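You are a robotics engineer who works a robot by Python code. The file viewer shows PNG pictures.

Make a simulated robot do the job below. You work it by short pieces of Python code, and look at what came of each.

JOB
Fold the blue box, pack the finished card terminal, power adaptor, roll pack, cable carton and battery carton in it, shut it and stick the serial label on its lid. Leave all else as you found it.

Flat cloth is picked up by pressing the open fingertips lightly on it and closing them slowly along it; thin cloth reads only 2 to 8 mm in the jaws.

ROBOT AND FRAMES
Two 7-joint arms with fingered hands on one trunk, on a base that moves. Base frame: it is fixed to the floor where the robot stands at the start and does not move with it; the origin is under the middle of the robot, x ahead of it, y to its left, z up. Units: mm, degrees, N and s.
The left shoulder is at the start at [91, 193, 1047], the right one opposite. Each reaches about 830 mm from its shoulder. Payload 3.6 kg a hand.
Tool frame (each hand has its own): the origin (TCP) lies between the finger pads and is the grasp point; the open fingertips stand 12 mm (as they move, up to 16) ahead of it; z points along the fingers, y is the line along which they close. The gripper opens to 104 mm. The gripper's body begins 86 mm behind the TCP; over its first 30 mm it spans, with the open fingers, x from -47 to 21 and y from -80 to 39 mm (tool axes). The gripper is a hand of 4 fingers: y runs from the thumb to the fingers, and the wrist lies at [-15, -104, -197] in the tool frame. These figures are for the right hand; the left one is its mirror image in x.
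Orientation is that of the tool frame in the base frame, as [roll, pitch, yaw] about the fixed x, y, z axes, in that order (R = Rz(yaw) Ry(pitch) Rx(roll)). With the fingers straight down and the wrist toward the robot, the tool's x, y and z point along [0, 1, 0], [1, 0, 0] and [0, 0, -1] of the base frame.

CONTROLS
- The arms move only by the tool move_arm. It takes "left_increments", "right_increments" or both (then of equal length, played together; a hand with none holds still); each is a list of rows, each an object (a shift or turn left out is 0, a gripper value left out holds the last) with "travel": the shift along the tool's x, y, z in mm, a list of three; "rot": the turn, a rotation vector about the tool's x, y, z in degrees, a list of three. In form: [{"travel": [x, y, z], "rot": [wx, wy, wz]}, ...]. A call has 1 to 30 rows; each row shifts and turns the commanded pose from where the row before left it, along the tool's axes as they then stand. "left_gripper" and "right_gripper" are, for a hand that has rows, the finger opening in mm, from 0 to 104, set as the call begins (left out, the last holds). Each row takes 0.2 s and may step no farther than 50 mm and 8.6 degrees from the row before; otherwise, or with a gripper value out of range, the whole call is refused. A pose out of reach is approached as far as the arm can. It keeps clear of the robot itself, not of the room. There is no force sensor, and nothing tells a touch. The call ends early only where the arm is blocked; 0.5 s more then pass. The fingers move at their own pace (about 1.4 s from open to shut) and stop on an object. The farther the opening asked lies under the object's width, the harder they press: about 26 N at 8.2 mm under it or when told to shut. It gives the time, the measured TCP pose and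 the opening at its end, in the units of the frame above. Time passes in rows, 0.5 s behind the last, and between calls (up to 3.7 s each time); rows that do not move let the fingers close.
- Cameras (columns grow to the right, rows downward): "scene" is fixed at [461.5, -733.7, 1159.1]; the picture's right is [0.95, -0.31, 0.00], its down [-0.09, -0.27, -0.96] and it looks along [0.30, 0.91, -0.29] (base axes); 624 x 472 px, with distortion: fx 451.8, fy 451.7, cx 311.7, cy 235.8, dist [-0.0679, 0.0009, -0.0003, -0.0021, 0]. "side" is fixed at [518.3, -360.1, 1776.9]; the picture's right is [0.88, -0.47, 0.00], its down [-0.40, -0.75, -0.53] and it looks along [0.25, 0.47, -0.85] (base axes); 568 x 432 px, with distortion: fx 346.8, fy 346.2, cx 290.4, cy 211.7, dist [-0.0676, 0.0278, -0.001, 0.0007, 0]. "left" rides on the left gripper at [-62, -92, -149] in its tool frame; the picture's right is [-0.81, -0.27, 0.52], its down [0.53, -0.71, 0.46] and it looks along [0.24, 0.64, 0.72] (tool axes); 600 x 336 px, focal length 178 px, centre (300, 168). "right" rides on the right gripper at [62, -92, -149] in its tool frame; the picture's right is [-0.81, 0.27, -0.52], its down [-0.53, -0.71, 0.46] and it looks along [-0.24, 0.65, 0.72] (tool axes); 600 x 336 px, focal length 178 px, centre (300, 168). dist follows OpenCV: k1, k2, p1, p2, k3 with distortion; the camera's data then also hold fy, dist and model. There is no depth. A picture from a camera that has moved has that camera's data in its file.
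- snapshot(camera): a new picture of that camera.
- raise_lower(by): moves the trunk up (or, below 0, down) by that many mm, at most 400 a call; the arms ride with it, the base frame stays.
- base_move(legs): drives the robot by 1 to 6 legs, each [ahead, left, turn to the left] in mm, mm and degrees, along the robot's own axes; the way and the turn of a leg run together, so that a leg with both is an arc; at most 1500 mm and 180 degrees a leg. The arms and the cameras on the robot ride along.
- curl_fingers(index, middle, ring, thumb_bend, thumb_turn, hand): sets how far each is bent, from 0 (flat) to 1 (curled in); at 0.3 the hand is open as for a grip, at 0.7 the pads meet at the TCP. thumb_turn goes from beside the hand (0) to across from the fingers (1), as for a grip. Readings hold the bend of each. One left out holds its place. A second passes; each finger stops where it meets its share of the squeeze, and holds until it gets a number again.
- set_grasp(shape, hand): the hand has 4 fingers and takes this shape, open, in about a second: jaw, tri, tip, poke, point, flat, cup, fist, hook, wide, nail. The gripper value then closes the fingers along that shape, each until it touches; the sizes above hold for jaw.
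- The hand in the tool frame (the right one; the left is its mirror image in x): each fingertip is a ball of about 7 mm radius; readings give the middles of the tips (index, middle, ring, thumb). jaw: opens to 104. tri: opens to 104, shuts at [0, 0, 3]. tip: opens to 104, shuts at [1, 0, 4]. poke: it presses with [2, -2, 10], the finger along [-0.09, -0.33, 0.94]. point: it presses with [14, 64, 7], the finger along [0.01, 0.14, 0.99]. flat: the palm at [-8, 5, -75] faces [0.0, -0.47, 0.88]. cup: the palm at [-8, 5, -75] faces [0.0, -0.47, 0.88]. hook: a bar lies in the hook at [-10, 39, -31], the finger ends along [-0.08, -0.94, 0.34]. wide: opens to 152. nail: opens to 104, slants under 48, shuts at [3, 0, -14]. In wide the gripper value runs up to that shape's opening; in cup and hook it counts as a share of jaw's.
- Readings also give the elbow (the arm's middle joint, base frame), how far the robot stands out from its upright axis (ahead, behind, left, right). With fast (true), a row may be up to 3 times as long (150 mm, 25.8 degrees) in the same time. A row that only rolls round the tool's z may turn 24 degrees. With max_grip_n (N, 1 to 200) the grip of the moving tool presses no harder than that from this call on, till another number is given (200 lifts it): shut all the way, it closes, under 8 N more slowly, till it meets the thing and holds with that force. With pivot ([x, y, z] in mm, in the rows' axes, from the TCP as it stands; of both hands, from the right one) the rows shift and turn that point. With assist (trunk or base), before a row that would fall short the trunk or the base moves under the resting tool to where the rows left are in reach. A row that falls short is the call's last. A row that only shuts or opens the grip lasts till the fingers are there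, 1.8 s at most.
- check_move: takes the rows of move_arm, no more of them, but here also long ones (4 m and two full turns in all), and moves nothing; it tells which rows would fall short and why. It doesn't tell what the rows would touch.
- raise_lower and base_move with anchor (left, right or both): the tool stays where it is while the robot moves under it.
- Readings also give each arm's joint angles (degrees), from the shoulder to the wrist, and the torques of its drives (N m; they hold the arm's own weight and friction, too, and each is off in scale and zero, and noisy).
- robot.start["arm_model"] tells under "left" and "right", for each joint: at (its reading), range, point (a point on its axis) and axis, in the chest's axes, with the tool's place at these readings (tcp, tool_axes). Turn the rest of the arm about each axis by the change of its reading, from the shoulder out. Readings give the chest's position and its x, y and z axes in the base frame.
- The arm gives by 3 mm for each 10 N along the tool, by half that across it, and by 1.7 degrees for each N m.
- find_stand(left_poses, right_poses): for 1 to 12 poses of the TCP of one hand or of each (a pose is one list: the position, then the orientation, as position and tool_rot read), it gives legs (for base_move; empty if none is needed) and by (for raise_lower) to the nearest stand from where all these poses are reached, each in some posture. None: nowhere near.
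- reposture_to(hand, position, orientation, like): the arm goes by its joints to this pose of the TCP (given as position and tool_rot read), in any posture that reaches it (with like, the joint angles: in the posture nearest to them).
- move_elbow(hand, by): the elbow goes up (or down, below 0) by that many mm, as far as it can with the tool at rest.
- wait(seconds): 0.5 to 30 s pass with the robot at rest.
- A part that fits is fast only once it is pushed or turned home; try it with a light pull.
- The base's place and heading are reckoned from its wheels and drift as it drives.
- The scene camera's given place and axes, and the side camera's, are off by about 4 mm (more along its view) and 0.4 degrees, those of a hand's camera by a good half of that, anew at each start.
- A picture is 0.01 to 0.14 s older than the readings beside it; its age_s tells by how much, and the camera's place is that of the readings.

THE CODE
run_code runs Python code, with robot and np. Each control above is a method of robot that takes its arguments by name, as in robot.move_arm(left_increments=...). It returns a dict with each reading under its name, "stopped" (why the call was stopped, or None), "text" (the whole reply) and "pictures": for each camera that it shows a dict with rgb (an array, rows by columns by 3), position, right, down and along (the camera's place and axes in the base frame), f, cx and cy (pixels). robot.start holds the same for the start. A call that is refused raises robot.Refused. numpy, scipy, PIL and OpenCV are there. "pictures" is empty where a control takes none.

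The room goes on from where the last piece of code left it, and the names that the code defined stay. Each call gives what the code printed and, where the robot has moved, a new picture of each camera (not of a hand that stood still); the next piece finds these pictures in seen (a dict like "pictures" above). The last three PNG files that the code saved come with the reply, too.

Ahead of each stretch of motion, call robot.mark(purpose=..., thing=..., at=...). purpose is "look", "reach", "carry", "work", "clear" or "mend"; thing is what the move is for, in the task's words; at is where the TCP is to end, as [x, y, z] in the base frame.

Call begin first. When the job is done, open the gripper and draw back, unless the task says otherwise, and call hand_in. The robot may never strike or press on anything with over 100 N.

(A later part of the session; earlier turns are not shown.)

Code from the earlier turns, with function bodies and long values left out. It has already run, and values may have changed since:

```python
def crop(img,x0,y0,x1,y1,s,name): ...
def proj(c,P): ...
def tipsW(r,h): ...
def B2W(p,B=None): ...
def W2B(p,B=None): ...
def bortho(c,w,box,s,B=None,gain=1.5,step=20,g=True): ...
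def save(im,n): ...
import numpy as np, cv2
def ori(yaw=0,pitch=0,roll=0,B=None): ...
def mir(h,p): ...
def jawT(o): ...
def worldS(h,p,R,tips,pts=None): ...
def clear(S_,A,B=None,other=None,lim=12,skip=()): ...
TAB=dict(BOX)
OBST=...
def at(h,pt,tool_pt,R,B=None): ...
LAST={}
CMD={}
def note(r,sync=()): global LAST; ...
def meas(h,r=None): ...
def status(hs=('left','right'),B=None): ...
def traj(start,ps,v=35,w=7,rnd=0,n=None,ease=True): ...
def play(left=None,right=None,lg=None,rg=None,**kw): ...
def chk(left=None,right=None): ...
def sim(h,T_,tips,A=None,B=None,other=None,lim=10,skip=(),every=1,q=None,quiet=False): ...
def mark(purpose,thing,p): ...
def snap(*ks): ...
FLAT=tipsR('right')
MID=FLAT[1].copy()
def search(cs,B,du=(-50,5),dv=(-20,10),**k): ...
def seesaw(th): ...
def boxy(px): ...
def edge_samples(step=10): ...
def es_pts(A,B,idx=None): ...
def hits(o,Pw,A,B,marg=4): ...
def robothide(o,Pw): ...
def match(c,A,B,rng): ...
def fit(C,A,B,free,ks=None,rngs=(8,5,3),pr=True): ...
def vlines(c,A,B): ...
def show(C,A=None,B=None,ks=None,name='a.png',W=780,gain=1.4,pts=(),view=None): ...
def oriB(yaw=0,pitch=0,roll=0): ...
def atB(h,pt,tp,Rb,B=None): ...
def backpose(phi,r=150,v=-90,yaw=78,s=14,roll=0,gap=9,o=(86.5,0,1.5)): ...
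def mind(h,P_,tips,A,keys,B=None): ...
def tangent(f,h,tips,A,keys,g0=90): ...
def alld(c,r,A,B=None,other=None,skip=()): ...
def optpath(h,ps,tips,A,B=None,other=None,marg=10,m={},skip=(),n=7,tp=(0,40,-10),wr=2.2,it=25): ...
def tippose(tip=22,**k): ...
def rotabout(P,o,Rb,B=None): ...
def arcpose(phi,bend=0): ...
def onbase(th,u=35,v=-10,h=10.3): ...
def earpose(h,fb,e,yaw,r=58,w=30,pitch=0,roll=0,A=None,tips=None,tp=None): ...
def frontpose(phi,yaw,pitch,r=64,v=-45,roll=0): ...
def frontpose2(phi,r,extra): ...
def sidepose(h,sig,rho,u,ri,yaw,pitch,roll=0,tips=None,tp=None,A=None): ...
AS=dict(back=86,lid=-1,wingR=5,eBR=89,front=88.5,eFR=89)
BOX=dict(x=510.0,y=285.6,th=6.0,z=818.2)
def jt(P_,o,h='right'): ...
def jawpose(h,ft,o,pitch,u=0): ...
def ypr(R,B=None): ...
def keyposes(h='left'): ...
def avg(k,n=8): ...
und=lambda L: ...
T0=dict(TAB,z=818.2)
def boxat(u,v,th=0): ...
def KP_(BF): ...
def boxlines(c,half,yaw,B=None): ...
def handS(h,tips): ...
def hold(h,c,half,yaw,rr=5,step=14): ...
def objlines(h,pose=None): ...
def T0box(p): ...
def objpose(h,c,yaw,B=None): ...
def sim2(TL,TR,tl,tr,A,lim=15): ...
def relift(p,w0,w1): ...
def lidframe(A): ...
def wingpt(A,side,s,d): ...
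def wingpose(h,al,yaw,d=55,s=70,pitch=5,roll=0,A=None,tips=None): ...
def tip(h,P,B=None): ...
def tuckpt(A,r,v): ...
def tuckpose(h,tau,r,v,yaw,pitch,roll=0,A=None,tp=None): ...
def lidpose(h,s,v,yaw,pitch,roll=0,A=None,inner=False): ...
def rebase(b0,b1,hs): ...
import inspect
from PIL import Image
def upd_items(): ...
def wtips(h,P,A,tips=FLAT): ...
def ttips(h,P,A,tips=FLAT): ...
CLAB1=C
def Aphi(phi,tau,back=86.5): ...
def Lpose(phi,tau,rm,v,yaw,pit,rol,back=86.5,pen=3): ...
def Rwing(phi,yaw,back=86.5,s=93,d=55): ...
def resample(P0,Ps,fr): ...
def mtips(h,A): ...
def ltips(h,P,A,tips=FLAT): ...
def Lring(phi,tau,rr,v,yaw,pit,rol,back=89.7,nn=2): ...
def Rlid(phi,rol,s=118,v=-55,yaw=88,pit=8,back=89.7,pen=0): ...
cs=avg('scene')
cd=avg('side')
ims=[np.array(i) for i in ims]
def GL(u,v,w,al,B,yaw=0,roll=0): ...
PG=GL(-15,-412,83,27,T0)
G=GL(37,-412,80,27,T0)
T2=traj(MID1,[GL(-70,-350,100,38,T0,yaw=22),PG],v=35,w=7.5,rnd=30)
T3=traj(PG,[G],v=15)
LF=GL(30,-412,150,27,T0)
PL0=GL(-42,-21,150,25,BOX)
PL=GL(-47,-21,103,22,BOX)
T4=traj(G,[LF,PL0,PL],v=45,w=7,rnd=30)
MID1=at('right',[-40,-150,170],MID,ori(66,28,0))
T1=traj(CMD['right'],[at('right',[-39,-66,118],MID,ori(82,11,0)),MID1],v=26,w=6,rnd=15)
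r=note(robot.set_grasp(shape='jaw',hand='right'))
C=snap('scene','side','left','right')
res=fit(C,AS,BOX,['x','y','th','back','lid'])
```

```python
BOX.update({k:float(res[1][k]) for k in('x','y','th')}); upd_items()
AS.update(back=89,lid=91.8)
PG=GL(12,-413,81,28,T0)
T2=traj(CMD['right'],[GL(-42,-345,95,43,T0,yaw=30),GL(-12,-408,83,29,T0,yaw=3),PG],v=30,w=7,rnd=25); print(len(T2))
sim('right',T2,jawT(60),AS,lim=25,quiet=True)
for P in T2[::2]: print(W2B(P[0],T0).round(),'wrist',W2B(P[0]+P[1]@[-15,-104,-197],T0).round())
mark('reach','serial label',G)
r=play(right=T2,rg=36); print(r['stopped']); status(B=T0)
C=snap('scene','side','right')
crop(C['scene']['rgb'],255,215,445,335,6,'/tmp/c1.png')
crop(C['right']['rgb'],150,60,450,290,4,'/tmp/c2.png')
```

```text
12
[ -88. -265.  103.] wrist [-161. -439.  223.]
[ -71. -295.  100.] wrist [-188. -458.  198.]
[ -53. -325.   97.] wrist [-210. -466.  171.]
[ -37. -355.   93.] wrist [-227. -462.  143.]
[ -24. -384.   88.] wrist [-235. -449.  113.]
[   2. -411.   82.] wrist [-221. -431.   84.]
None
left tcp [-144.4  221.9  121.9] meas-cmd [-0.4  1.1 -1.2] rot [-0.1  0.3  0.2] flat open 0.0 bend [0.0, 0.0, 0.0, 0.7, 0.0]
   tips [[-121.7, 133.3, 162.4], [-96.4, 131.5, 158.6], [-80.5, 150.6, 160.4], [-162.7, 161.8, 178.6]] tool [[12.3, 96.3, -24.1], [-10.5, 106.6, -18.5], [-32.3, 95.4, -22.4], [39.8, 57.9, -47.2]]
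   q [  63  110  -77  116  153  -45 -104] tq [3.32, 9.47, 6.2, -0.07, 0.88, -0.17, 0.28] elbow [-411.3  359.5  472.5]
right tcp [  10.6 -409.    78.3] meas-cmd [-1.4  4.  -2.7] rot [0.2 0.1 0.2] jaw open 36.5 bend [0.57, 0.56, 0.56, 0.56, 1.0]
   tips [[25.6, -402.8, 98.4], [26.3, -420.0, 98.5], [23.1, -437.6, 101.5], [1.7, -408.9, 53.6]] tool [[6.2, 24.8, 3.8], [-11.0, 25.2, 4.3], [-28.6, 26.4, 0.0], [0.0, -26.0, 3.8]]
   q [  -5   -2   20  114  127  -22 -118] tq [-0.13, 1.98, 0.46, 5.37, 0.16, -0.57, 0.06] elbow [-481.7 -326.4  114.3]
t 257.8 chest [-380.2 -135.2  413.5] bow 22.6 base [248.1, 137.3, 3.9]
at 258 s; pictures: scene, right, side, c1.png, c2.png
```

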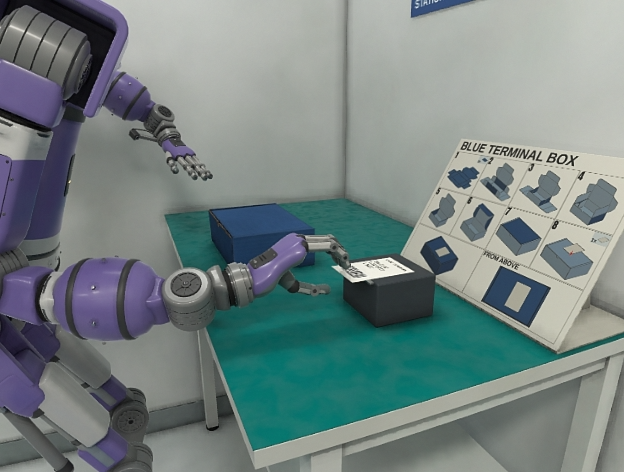

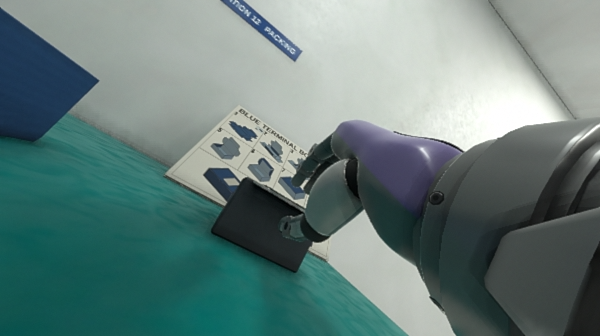

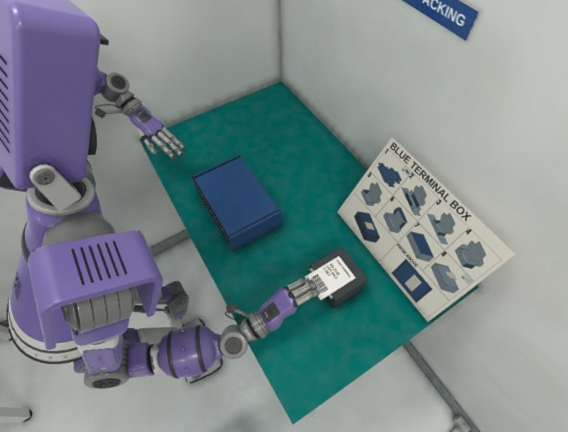

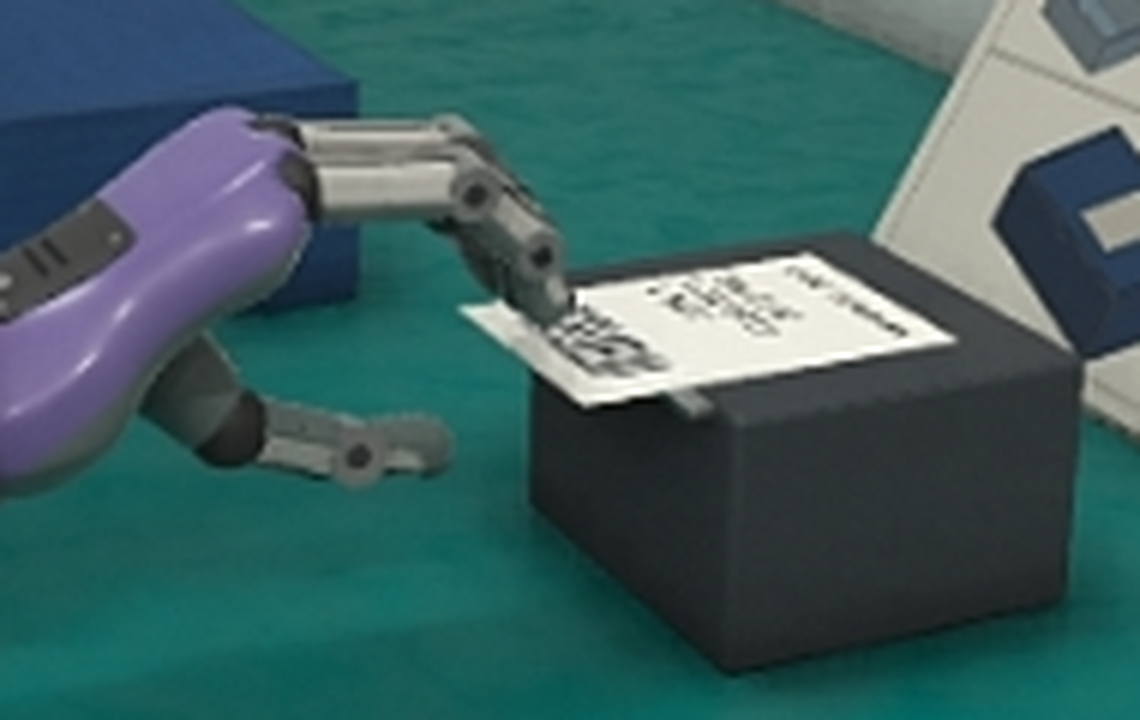

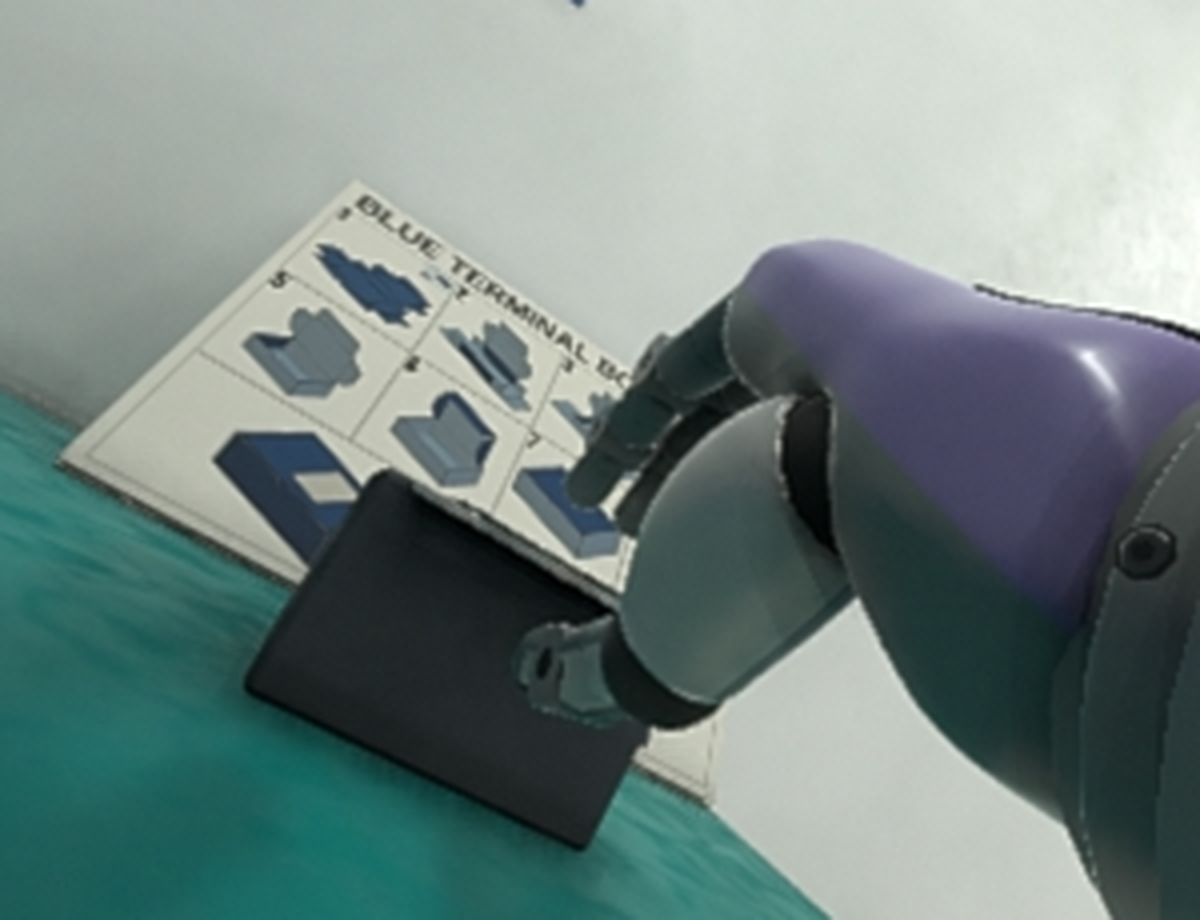

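```python
def labcorners(w=78,u0=25.7,u1=139.6,v0=-374.7,v1=-450.7): return [B2W(p,T0) for p in[(u0,v0,w),(u0,v1,w),(u1,v1,w),(u1,v0,w)]]
def ov(c,box,s,name,pts=(),poly=(),circ=(),gain=1.3):
    from PIL import ImageDraw
    x0,y0,x1,y1=box; im=Image.fromarray(np.clip(c['rgb'].astype(float)*gain,0,255).astype('uint8')).crop(box).resize(((x1-x0)*s,(y1-y0)*s),Image.BICUBIC); d=ImageDraw.Draw(im)
    f=lambda P:((np.array(proj(c,np.array(P,float))).ravel()[:2]+0.5-[x0,y0])*s)
    for P in pts: x,y=f(P); d.ellipse([x-3,y-3,x+3,y+3],outline='red')
    for pl in poly:
        q=[tuple(f(P)) for P in pl]; d.line(q+q[:1],fill='yellow')
    for P,rad in circ:
        x,y=f(P); x2,y2=f(np.array(P)+np.array(c['right'])*rad); rr=np.hypot(x2-x,y2-y); d.ellipse([x-rr,y-rr,x+rr,y+rr],outline='red')
    im.save(name)
tw=[np.array(t) for t in tipsW(LAST,'right')]
cs=avg('scene'); cr=avg('right'); cd=avg('side')
ov(cs,(300,235,400,310),11,'/tmp/c1.png',poly=[labcorners()],circ=[(t,7) for t in tw])
ov(cr,(230,150,330,250),10,'/tmp/c2.png',pts=labcorners()[:2],circ=[(t,7) for t in tw],gain=1.6)
ov(cd,(280,245,365,315),11,'/tmp/c3.png',poly=[labcorners()],circ=[(t,7) for t in tw],gain=1.0)
```

```text
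at 258 s; pictures: c1.png, c2.png, c3.png
```

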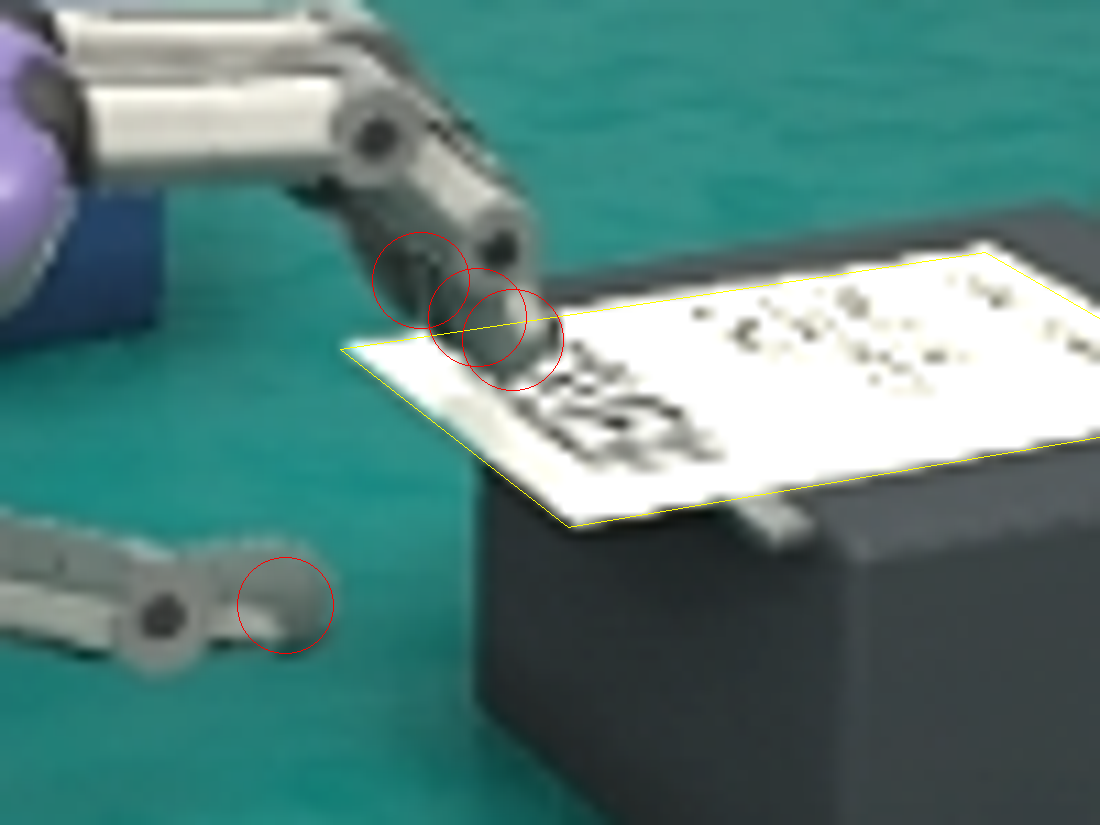

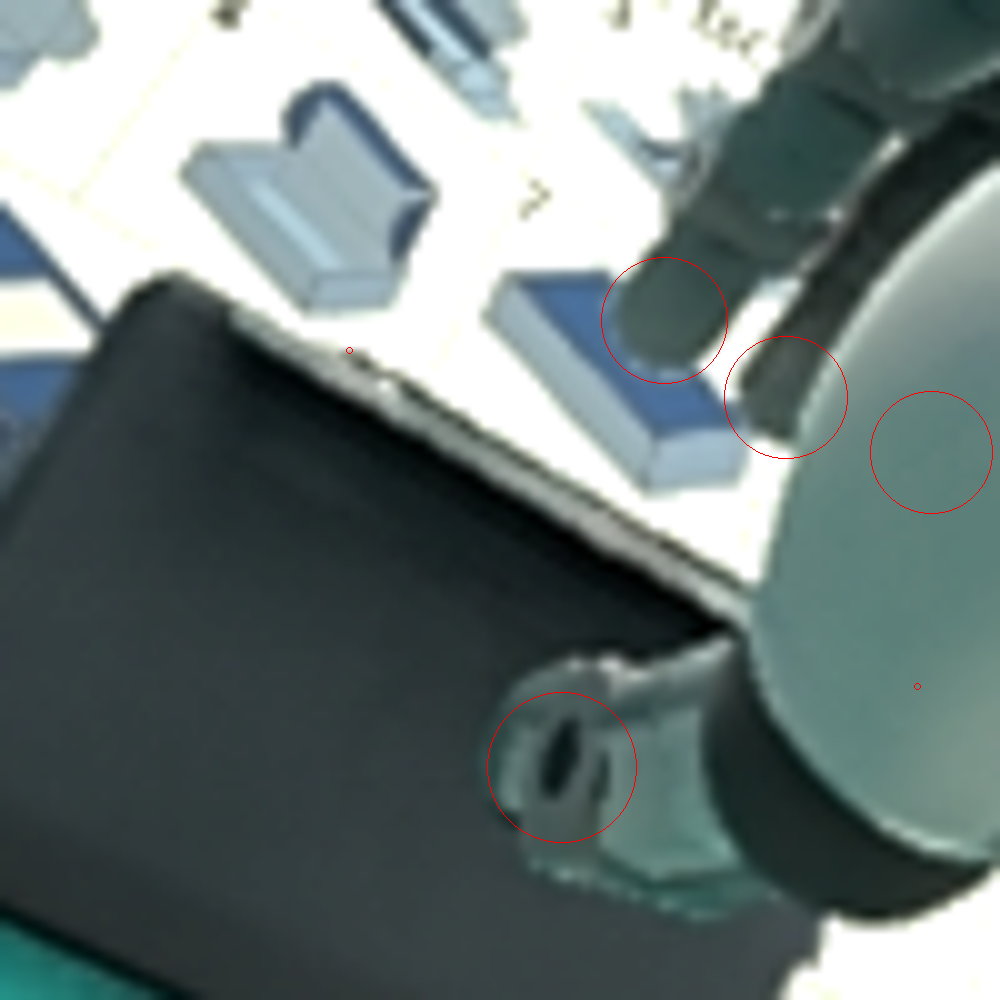

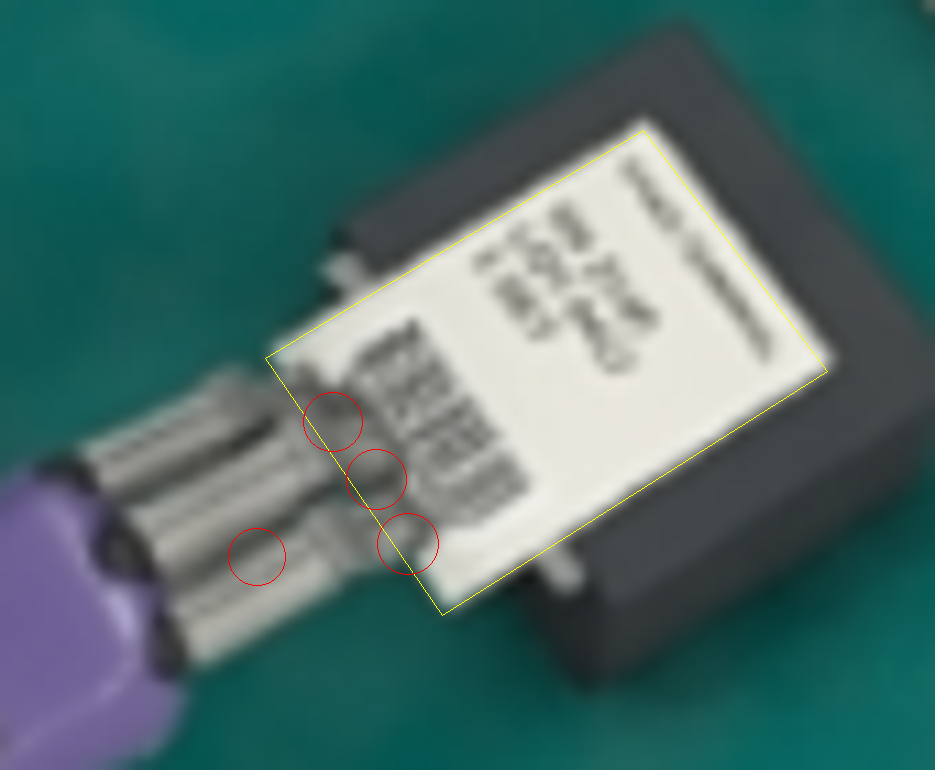

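```python
G=GL(39,-416,82.5,28,T0)
T3=traj(CMD['right'],[G],v=11,w=5); print(len(T3))
mark('reach','serial label',G)
r=play(right=T3,rg=28); print(r['stopped']); status(('right',),B=T0)
m=W2B(meas(r,'right')[0] if len(inspect.signature(meas).parameters)>1 else meas('right')[0],T0); print(m.round(1))
if abs(m[0]-37.5)<2.5 and abs(m[2]-80)<2.5:
    r=play(right=[CMD['right']]*4,rg=0,max_grip_n=12); print(r['stopped']); status(('right',),B=T0)
C=snap('scene','side','right')
crop(C['scene']['rgb'],295,225,435,320,8,'/tmp/c1.png')
crop(C['right']['rgb'],200,120,380,280,6,'/tmp/c2.png')
```

```text
4
None
right tcp [  36.8 -411.8   78.9] meas-cmd [-2.2  4.2 -3.6] rot [0.3 0.2 0.1] jaw open 29.6 bend [0.6, 0.59, 0.59, 0.58, 1.0]
   tips [[49.3, -405.9, 94.7], [49.7, -422.4, 96.0], [46.5, -439.6, 97.9], [29.3, -411.6, 57.5]] tool [[5.9, 19.8, 3.6], [-10.6, 21.2, 3.3], [-27.7, 21.5, -0.5], [0.1, -22.4, 3.6]]
   q [   0    0   18  112  126  -19 -116] tq [1.35, 2.39, 1.08, 5.52, 0.11, -0.53, 0.03] elbow [-462.8 -339.7  108.4]
t 258.9 chest [-380.1 -135.2  413.5] bow 22.6 base [248.1, 137.3, 3.9]
Traceback (most recent call last):
  File "code169", line 5, in <module>
    m=W2B(meas(r,'right')[0] if len(inspect.signature(meas).parameters)>1 else meas('right')[0],T0); print(m.round(1))
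          ~~~~^^^^^^^^^^^
TypeError: unsupported operand type(s) for +: 'dict' and 'str'
at 259 s; pictures: scene, right, side
```

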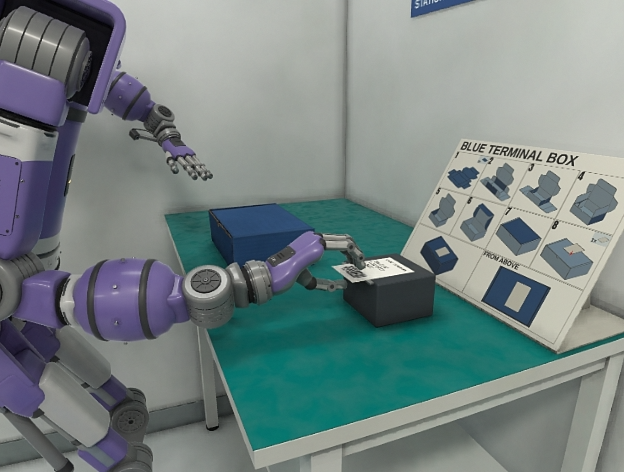

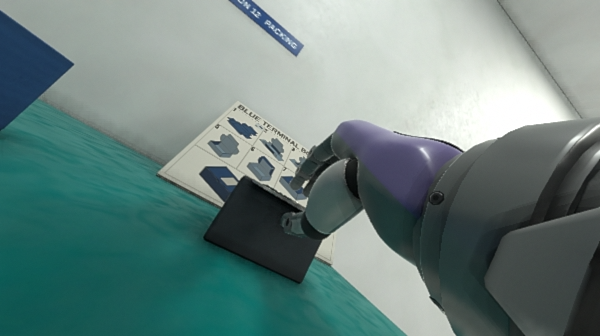

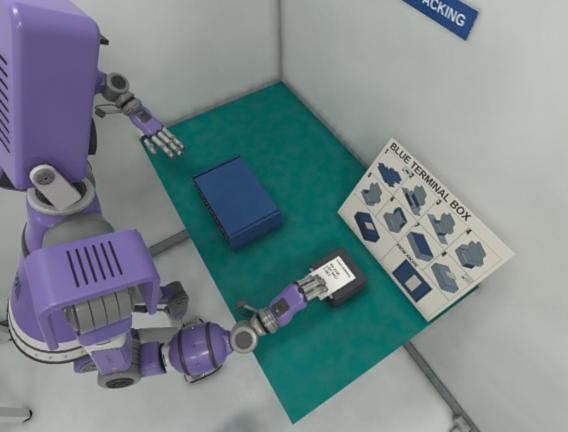

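```python
G=GL(40,-416,84,28,T0)
r=play(right=[G]*4,rg=0,max_grip_n=12); print(r['stopped']); status(('right',),B=T0)
C=snap('scene','side','right')
crop(C['scene']['rgb'],295,225,435,320,8,'/tmp/c1.png')
crop(C['right']['rgb'],200,120,380,280,6,'/tmp/c2.png')
```

```text
None
right tcp [  39.  -412.7   81.5] meas-cmd [-1.   3.3 -2.5] rot [0.2 0.2 0. ] jaw open 5.1 bend [0.7, 0.7, 0.71, 0.66, 1.0]
   tips [[46.1, -406.6, 85.5], [45.8, -424.1, 84.8], [40.9, -440.6, 85.5], [36.4, -412.6, 69.9]] tool [[6.2, 6.9, 4.4], [-11.3, 6.2, 4.4], [-27.8, 4.5, -0.2], [0.1, -11.4, 3.2]]
   q [   0    1   18  112  125  -19 -116] tq [1.39, 1.66, 1.25, 4.91, 0.21, -0.68, 0.01] elbow [-458.5 -342.5  107.5]
t 260.2 chest [-380.1 -135.2  413.5] bow 22.6 base [248.1, 137.3, 3.9]
at 260 s; pictures: scene, right, side, c1.png, c2.png
```

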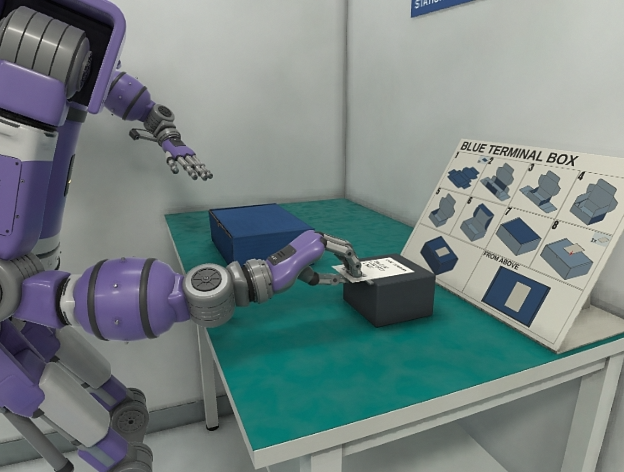

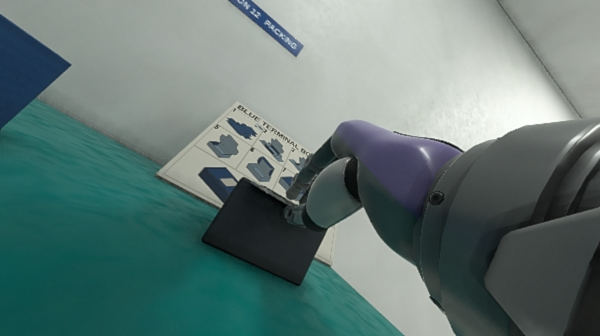

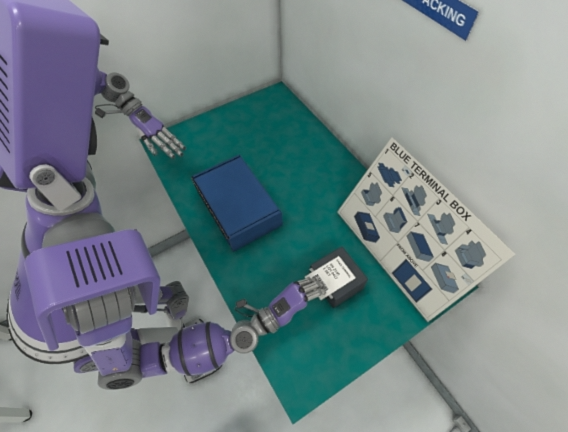

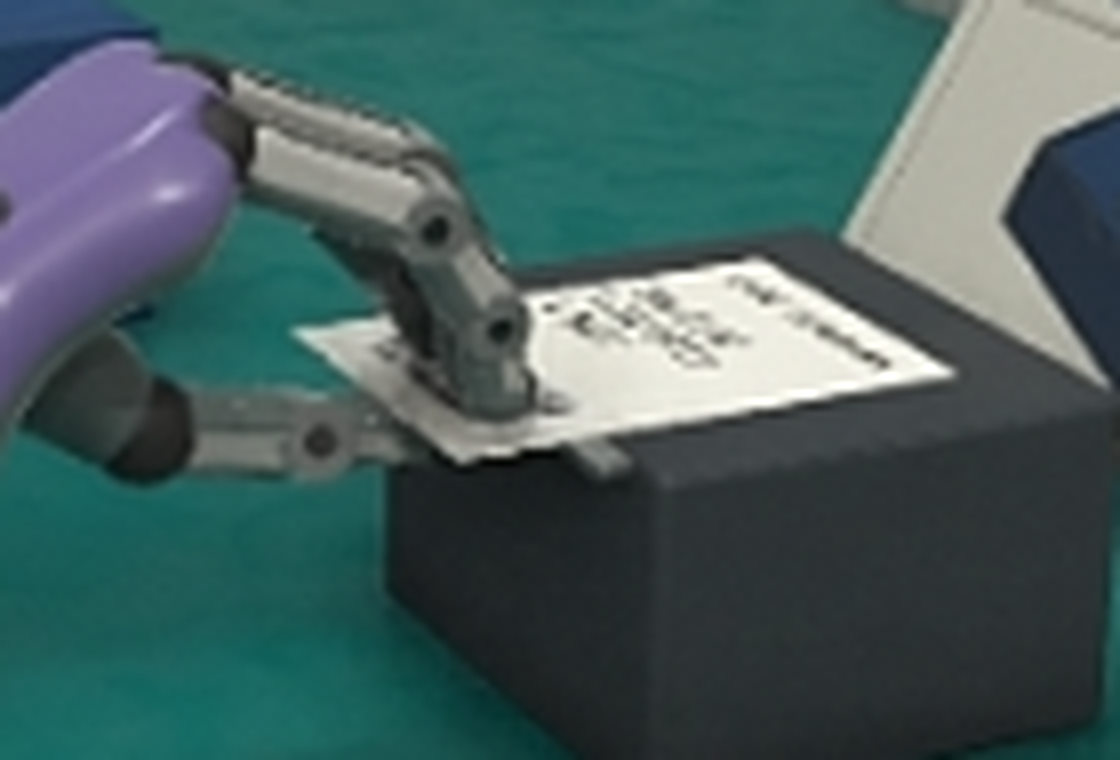

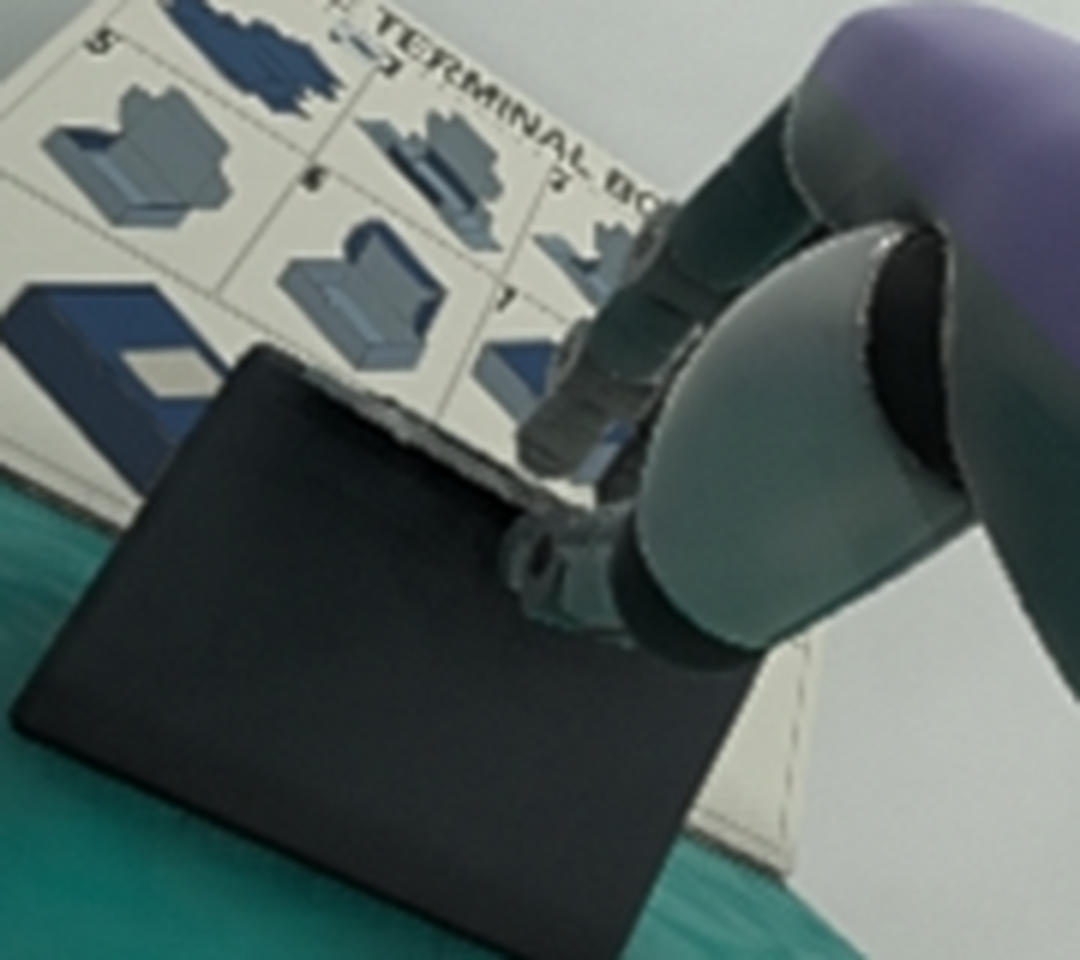

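```python
P1=GL(39,-416,98,28,T0); P2=GL(38,-416,116,28,T0)
T=traj(CMD['right'],[P1,P2],v=6,w=5); print(len(T))
mark('work','serial label',P2)
r=play(right=T); print(r['stopped']); status(('right',),B=T0)
C=snap('scene','side','right')
crop(C['scene']['rgb'],295,205,445,335,8,'/tmp/c1.png')
crop(C['right']['rgb'],180,120,380,300,6,'/tmp/c2.png')
```

```text
7
None
right tcp [  37.3 -411.9  113.3] meas-cmd [-0.7  4.1 -2.7] rot [0.2 0.2 0. ] jaw open 0.3 bend [0.71, 0.71, 0.72, 0.68, 1.0]
   tips [[42.9, -407.7, 114.8], [41.0, -422.6, 114.2], [37.5, -439.5, 113.5], [35.4, -412.1, 104.7]] tool [[4.2, 3.9, 4.2], [-10.7, 2.6, 2.8], [-27.6, 0.3, 0.0], [-0.2, -8.5, 2.3]]
   q [  -3    7   15  119  123  -10 -109] tq [0.32, 2.47, 1.5, 5.6, 0.04, -0.45, 0.05] elbow [-471.3 -374.5  115.7]
t 261.9 chest [-380.1 -135.2  413.5] bow 22.6 base [248.1, 137.3, 3.9]
at 262 s; pictures: scene, right, side, c1.png, c2.png
```

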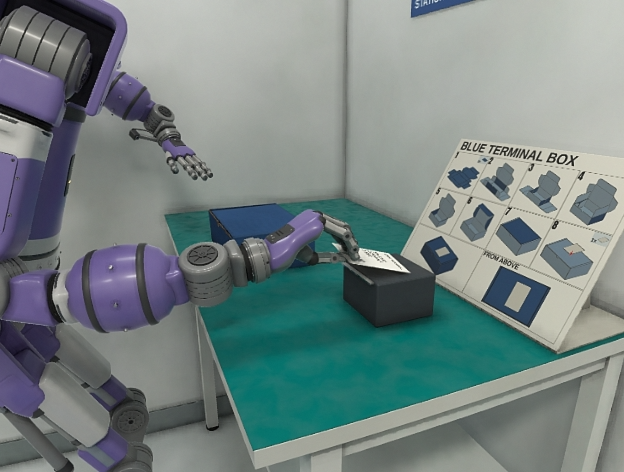

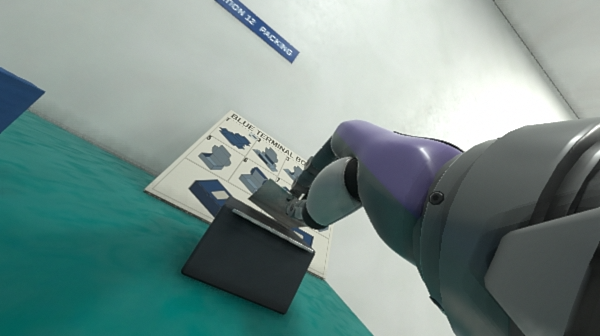

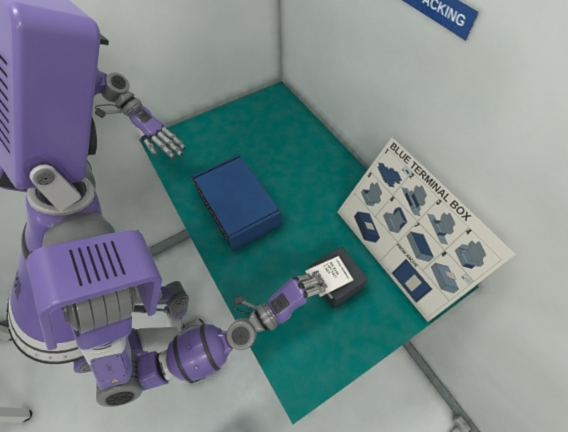

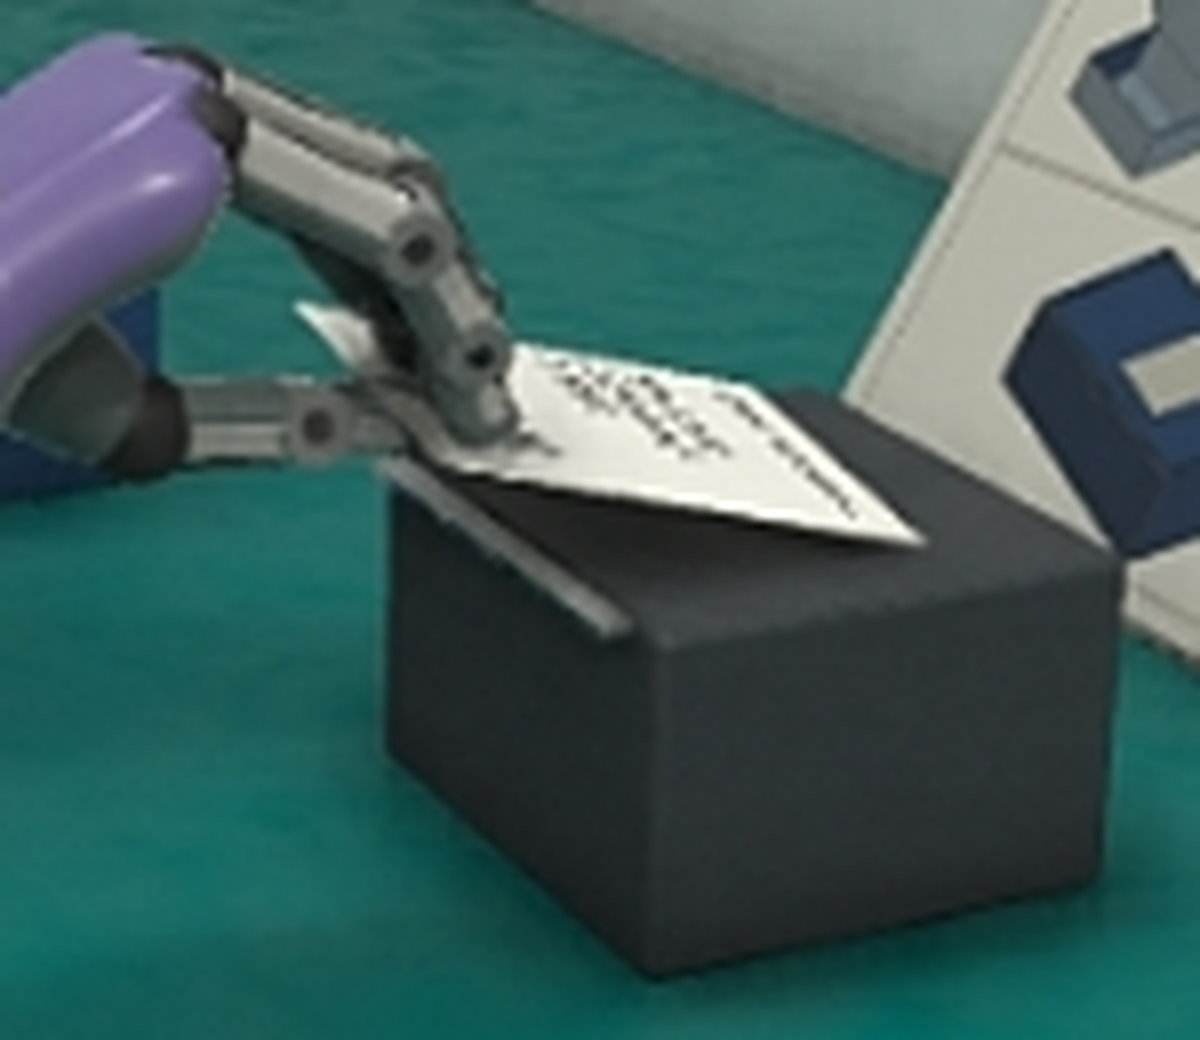

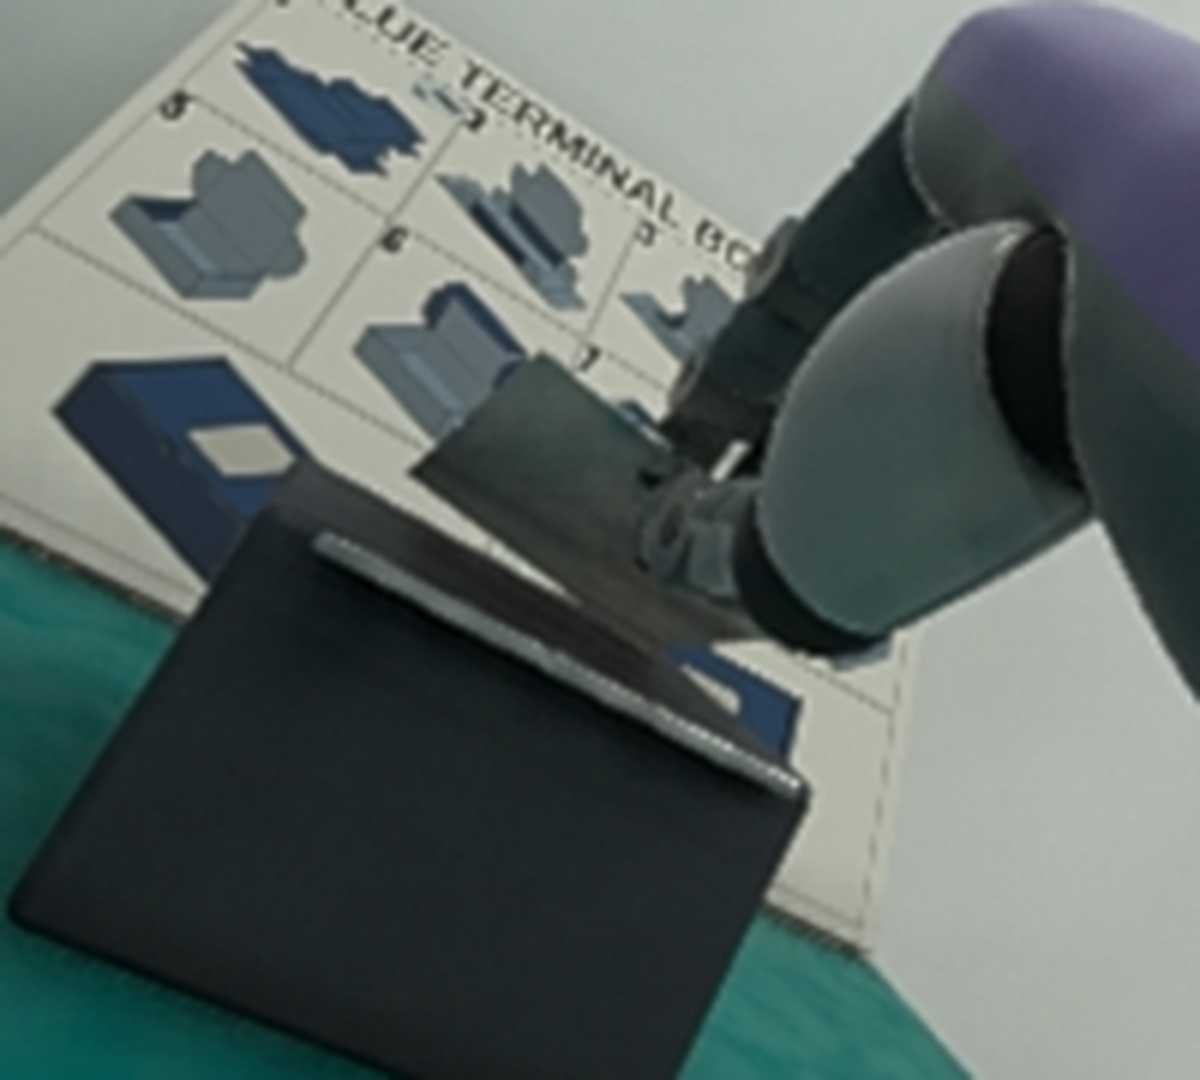

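```python
PL0=GL(-46,-25,165,25,BOX)
T4=traj(CMD['right'],[GL(36,-410,160,26,T0),GL(0,-250,175,25,T0),PL0],v=34,w=6,rnd=30); print(len(T4))
LH=at('left',[40,75,135],MID,ori(-86,6,0))
TL=traj(CMD['left'],[LH],v=20,w=5,n=len(T4))
sim2(TL,T4,FLAT,jawT(0),AS,lim=25)
print(W2B(LH[0]+LH[1]@mir('left',[-15,-104,-197]),TAB).round())
chk(TL,T4)
```

```text
13
3 L e12  | R e0 
4 L e25  | R e0 
5 L e37  | R e0 
6 L e50  | R e0 
7 L e62  | R e0 
8 L e75  | R e0 
9 L e87  | R e0 
10 L e99  | R e0 
11 L e112  | R e0 
12 L e116  | R e0 
[ 23. 268. 288.]
left check: every row is in reach
left fingertips at the last pose, as now bent (base frame): [[662.0, 354.0, 955.0], [686.0, 347.0, 952.0], [706.0, 358.0, 956.0], [628.0, 391.0, 974.0]]
right check: right hand would fall short: row 9 (row 9: the arm would meet the robot's body; short by 34.0 mm and 0.0 degrees; another posture of the arm reaches the last pose; with assist the robot looks for a place from which the rows are in reach)
right fingertips at the last pose, as now bent (base frame): [[609.0, 246.0, 984.0], [609.0, 230.0, 983.0], [606.0, 213.0, 982.0], [603.0, 241.0, 974.0]]
at 262 s; pictures: scene, side
```

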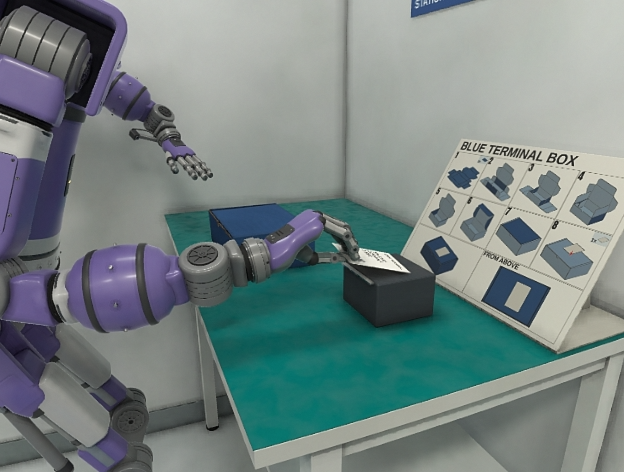

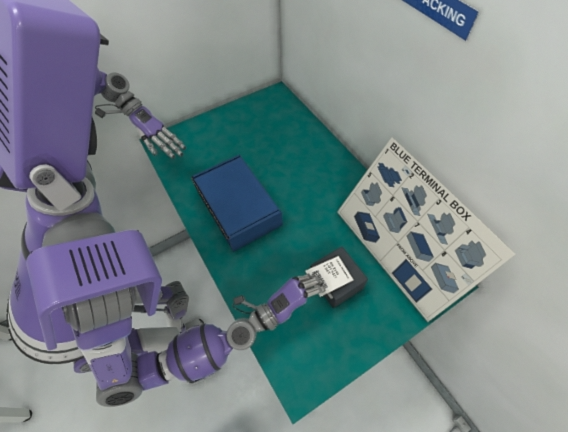

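```python
from scipy.spatial.transform import Rotation as Rot
def incs(P0,T):
    out=[]; p,R=P0
    for q,S in T:
        out.append(dict(travel=list(map(float,R.T@(q-p))),rot=list(map(float,np.degrees(Rot.from_matrix(R.T@S).as_rotvec()))))); p,R=q,S
    return out
def ck(h,T):
    r=robot.check_move(**{h+'_increments':incs(CMD[h],T)}); return [l for l in r['text'].split('\n') if 'check' in l][0][:230]
PL=GL(-46,-25,108,28,BOX); WD=GL(-95,-25,108,28,BOX)
for name,way in dict(
  a=[GL(36,-410,160,26,T0),GL(50,-250,175,25,T0),GL(20,-25,175,25,BOX),PL0],
  b=[GL(36,-410,160,26,T0),GL(20,-250,175,30,T0,yaw=20),GL(-20,-25,175,28,BOX,yaw=15),PL0],
  c=[GL(36,-410,160,28,T0),GL(0,-250,165,30,T0),GL(-46,-25,160,30,BOX)],
  d=[GL(36,-410,150,22,T0),GL(10,-250,145,18,T0),GL(-46,-25,145,18,BOX)],
  e=[GL(36,-410,160,28,T0),GL(40,-250,160,28,T0),GL(-10,-25,160,28,BOX),GL(-46,-25,150,28,BOX)],
  ).items():
    T=traj(CMD['right'],way,v=34,w=6,rnd=30); T=T+traj(T[-1],[PL],v=20)+traj(PL,[WD],v=25)
    print(name,len(T),ck('right',T))
```

```text
Traceback (most recent call last):
  File "code173", line 18, in <module>
    print(name,len(T),ck('right',T))
                      ~~^^^^^^^^^^^
  File "code173", line 8, in ck
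    r=robot.check_move(**{h+'_increments':incs(CMD[h],T)}); return [l for l in r['text'].split('\n') if 'check' in l][0][:230]
                                                                   ~~~~~~~~~~~~~~~~~~~~~~~~~~~~~~~~~~~~~~~~~~~~~~~~~~^^^
IndexError: list index out of range
at 262 s; pictures: scene, side
```

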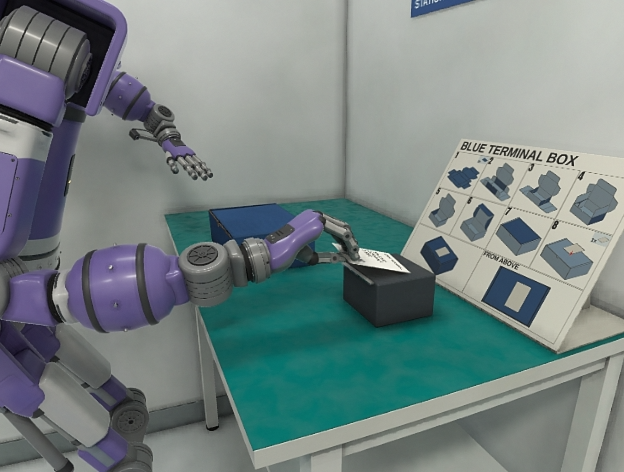

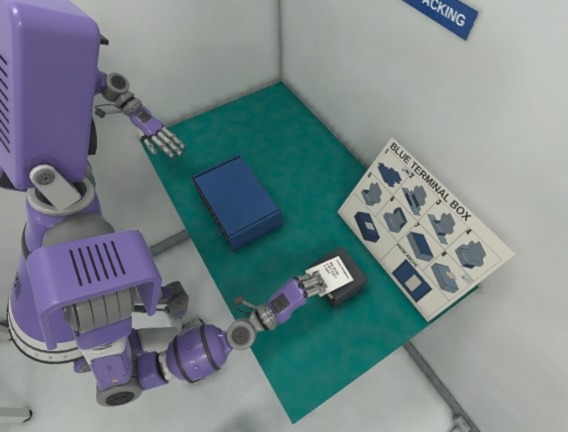

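```python
def ck(h,T):
    r=robot.check_move(**{h+'_increments':incs(CMD[h],T)}); return str(r.get(h+'_check',r['text']))[:260]
for name,way in dict(
  a=[GL(36,-410,160,26,T0),GL(50,-250,175,25,T0),GL(20,-25,175,25,BOX),PL0],
  b=[GL(36,-410,160,26,T0),GL(20,-250,175,30,T0,yaw=20),GL(-20,-25,175,28,BOX,yaw=15),PL0],
  c=[GL(36,-410,160,28,T0),GL(0,-250,165,30,T0),GL(-46,-25,160,30,BOX)],
  d=[GL(36,-410,150,22,T0),GL(10,-250,145,18,T0),GL(-46,-25,145,18,BOX)],
  e=[GL(36,-410,160,28,T0),GL(40,-250,160,28,T0),GL(-10,-25,160,28,BOX),GL(-46,-25,150,28,BOX)],
  ).items():
    T=traj(CMD['right'],way,v=34,w=6,rnd=30); n1=len(T); T=T+traj(T[-1],[PL],v=20)+traj(PL,[WD],v=25)
    print(name,n1,len(T),ck('right',T))
```

```text
a 15 24 right hand would fall short: row 23 (row 23: the arm would meet the robot's body; short by 9.0 mm and 0.0 degrees; the last pose is in reach with the trunk moved by -100.0 mm; with assist the robot looks for a place from which the rows are in reach)
right fing
b 15 24 right hand would fall short: row 13 (row 13: the arm would meet the robot's body; short by 12.0 mm and 5.0 degrees; the last pose is in reach with the trunk moved by -100.0 mm; with assist the robot looks for a place from which the rows are in reach)
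right fin
c 13 21 right hand would fall short: row 8 (row 8: the arm would meet the robot's body; short by 11.0 mm and 0.0 degrees; the last pose is in reach with the trunk moved by -100.0 mm; with assist the robot looks for a place from which the rows are in reach)
right finge
d 13 21 right hand would fall short: row 4, 5, 6, 7, 8, 9, 10, 11, 12, 13 (row 4: the arm would meet the robot's body; short by 15.0 mm and 0.0 degrees; the last pose is in reach with the trunk moved by -100.0 mm; with assist the robot looks for a place from which the
e 14 22 right hand would fall short: row 21 (row 21: the arm would meet the robot's body; short by 5.0 mm and 0.0 degrees; the last pose is in reach with the trunk moved by -100.0 mm; with assist the robot looks for a place from which the rows are in reach)
right fing
at 262 s; pictures: scene, side
```

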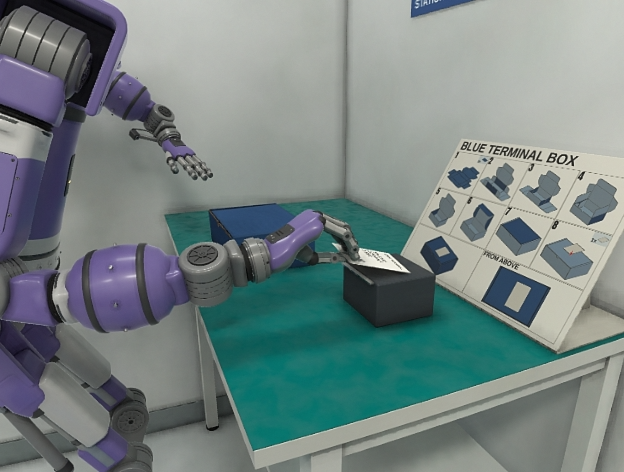

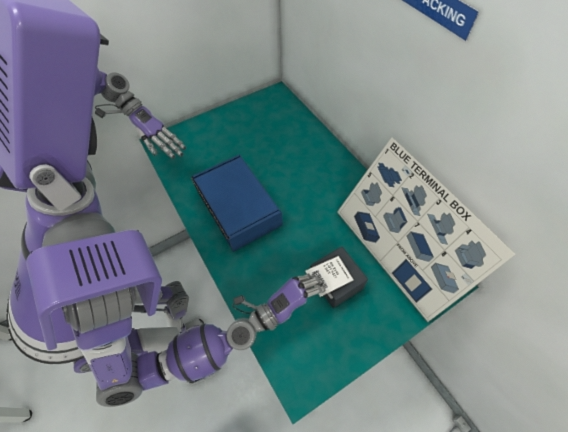

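```python
PL=GL(-45,-25,114,28,BOX); WD=GL(-68,-25,114,28,BOX); WU=GL(-72,-70,150,34,BOX,yaw=22)
for name,way in dict(
  e=[GL(36,-410,160,28,T0),GL(40,-250,165,28,T0),GL(-5,-40,170,28,BOX),GL(-38,-25,165,28,BOX)],
  f=[GL(38,-405,162,28,T0),GL(40,-250,168,28,T0),GL(0,-90,170,28,BOX),GL(-38,-25,165,28,BOX)],
  g=[GL(38,-405,162,28,T0),GL(30,-250,168,28,T0),GL(-38,-25,165,28,BOX)],
  ).items():
    T=traj(CMD['right'],way,v=34,w=6,rnd=40); n1=len(T); T=T+traj(T[-1],[PL],v=20)+traj(PL,[WD],v=25)+traj(WD,[WU],v=25)
    print(name,n1,len(T),ck('right',T)[:200])
```

```text
e 14 24 every row is in reach
right fingertips at the last pose, as now bent (base frame): [[584.0, 201.0, 968.0], [590.0, 186.0, 968.0], [593.0, 169.0, 967.0], [578.0, 193.0, 959.0]]
f 14 24 every row is in reach
right fingertips at the last pose, as now bent (base frame): [[584.0, 201.0, 968.0], [590.0, 186.0, 968.0], [593.0, 169.0, 967.0], [579.0, 193.0, 959.0]]
g 13 23 every row is in reach
right fingertips at the last pose, as now bent (base frame): [[584.0, 201.0, 968.0], [590.0, 186.0, 967.0], [593.0, 169.0, 966.0], [579.0, 193.0, 959.0]]
at 262 s; pictures: scene, side
```

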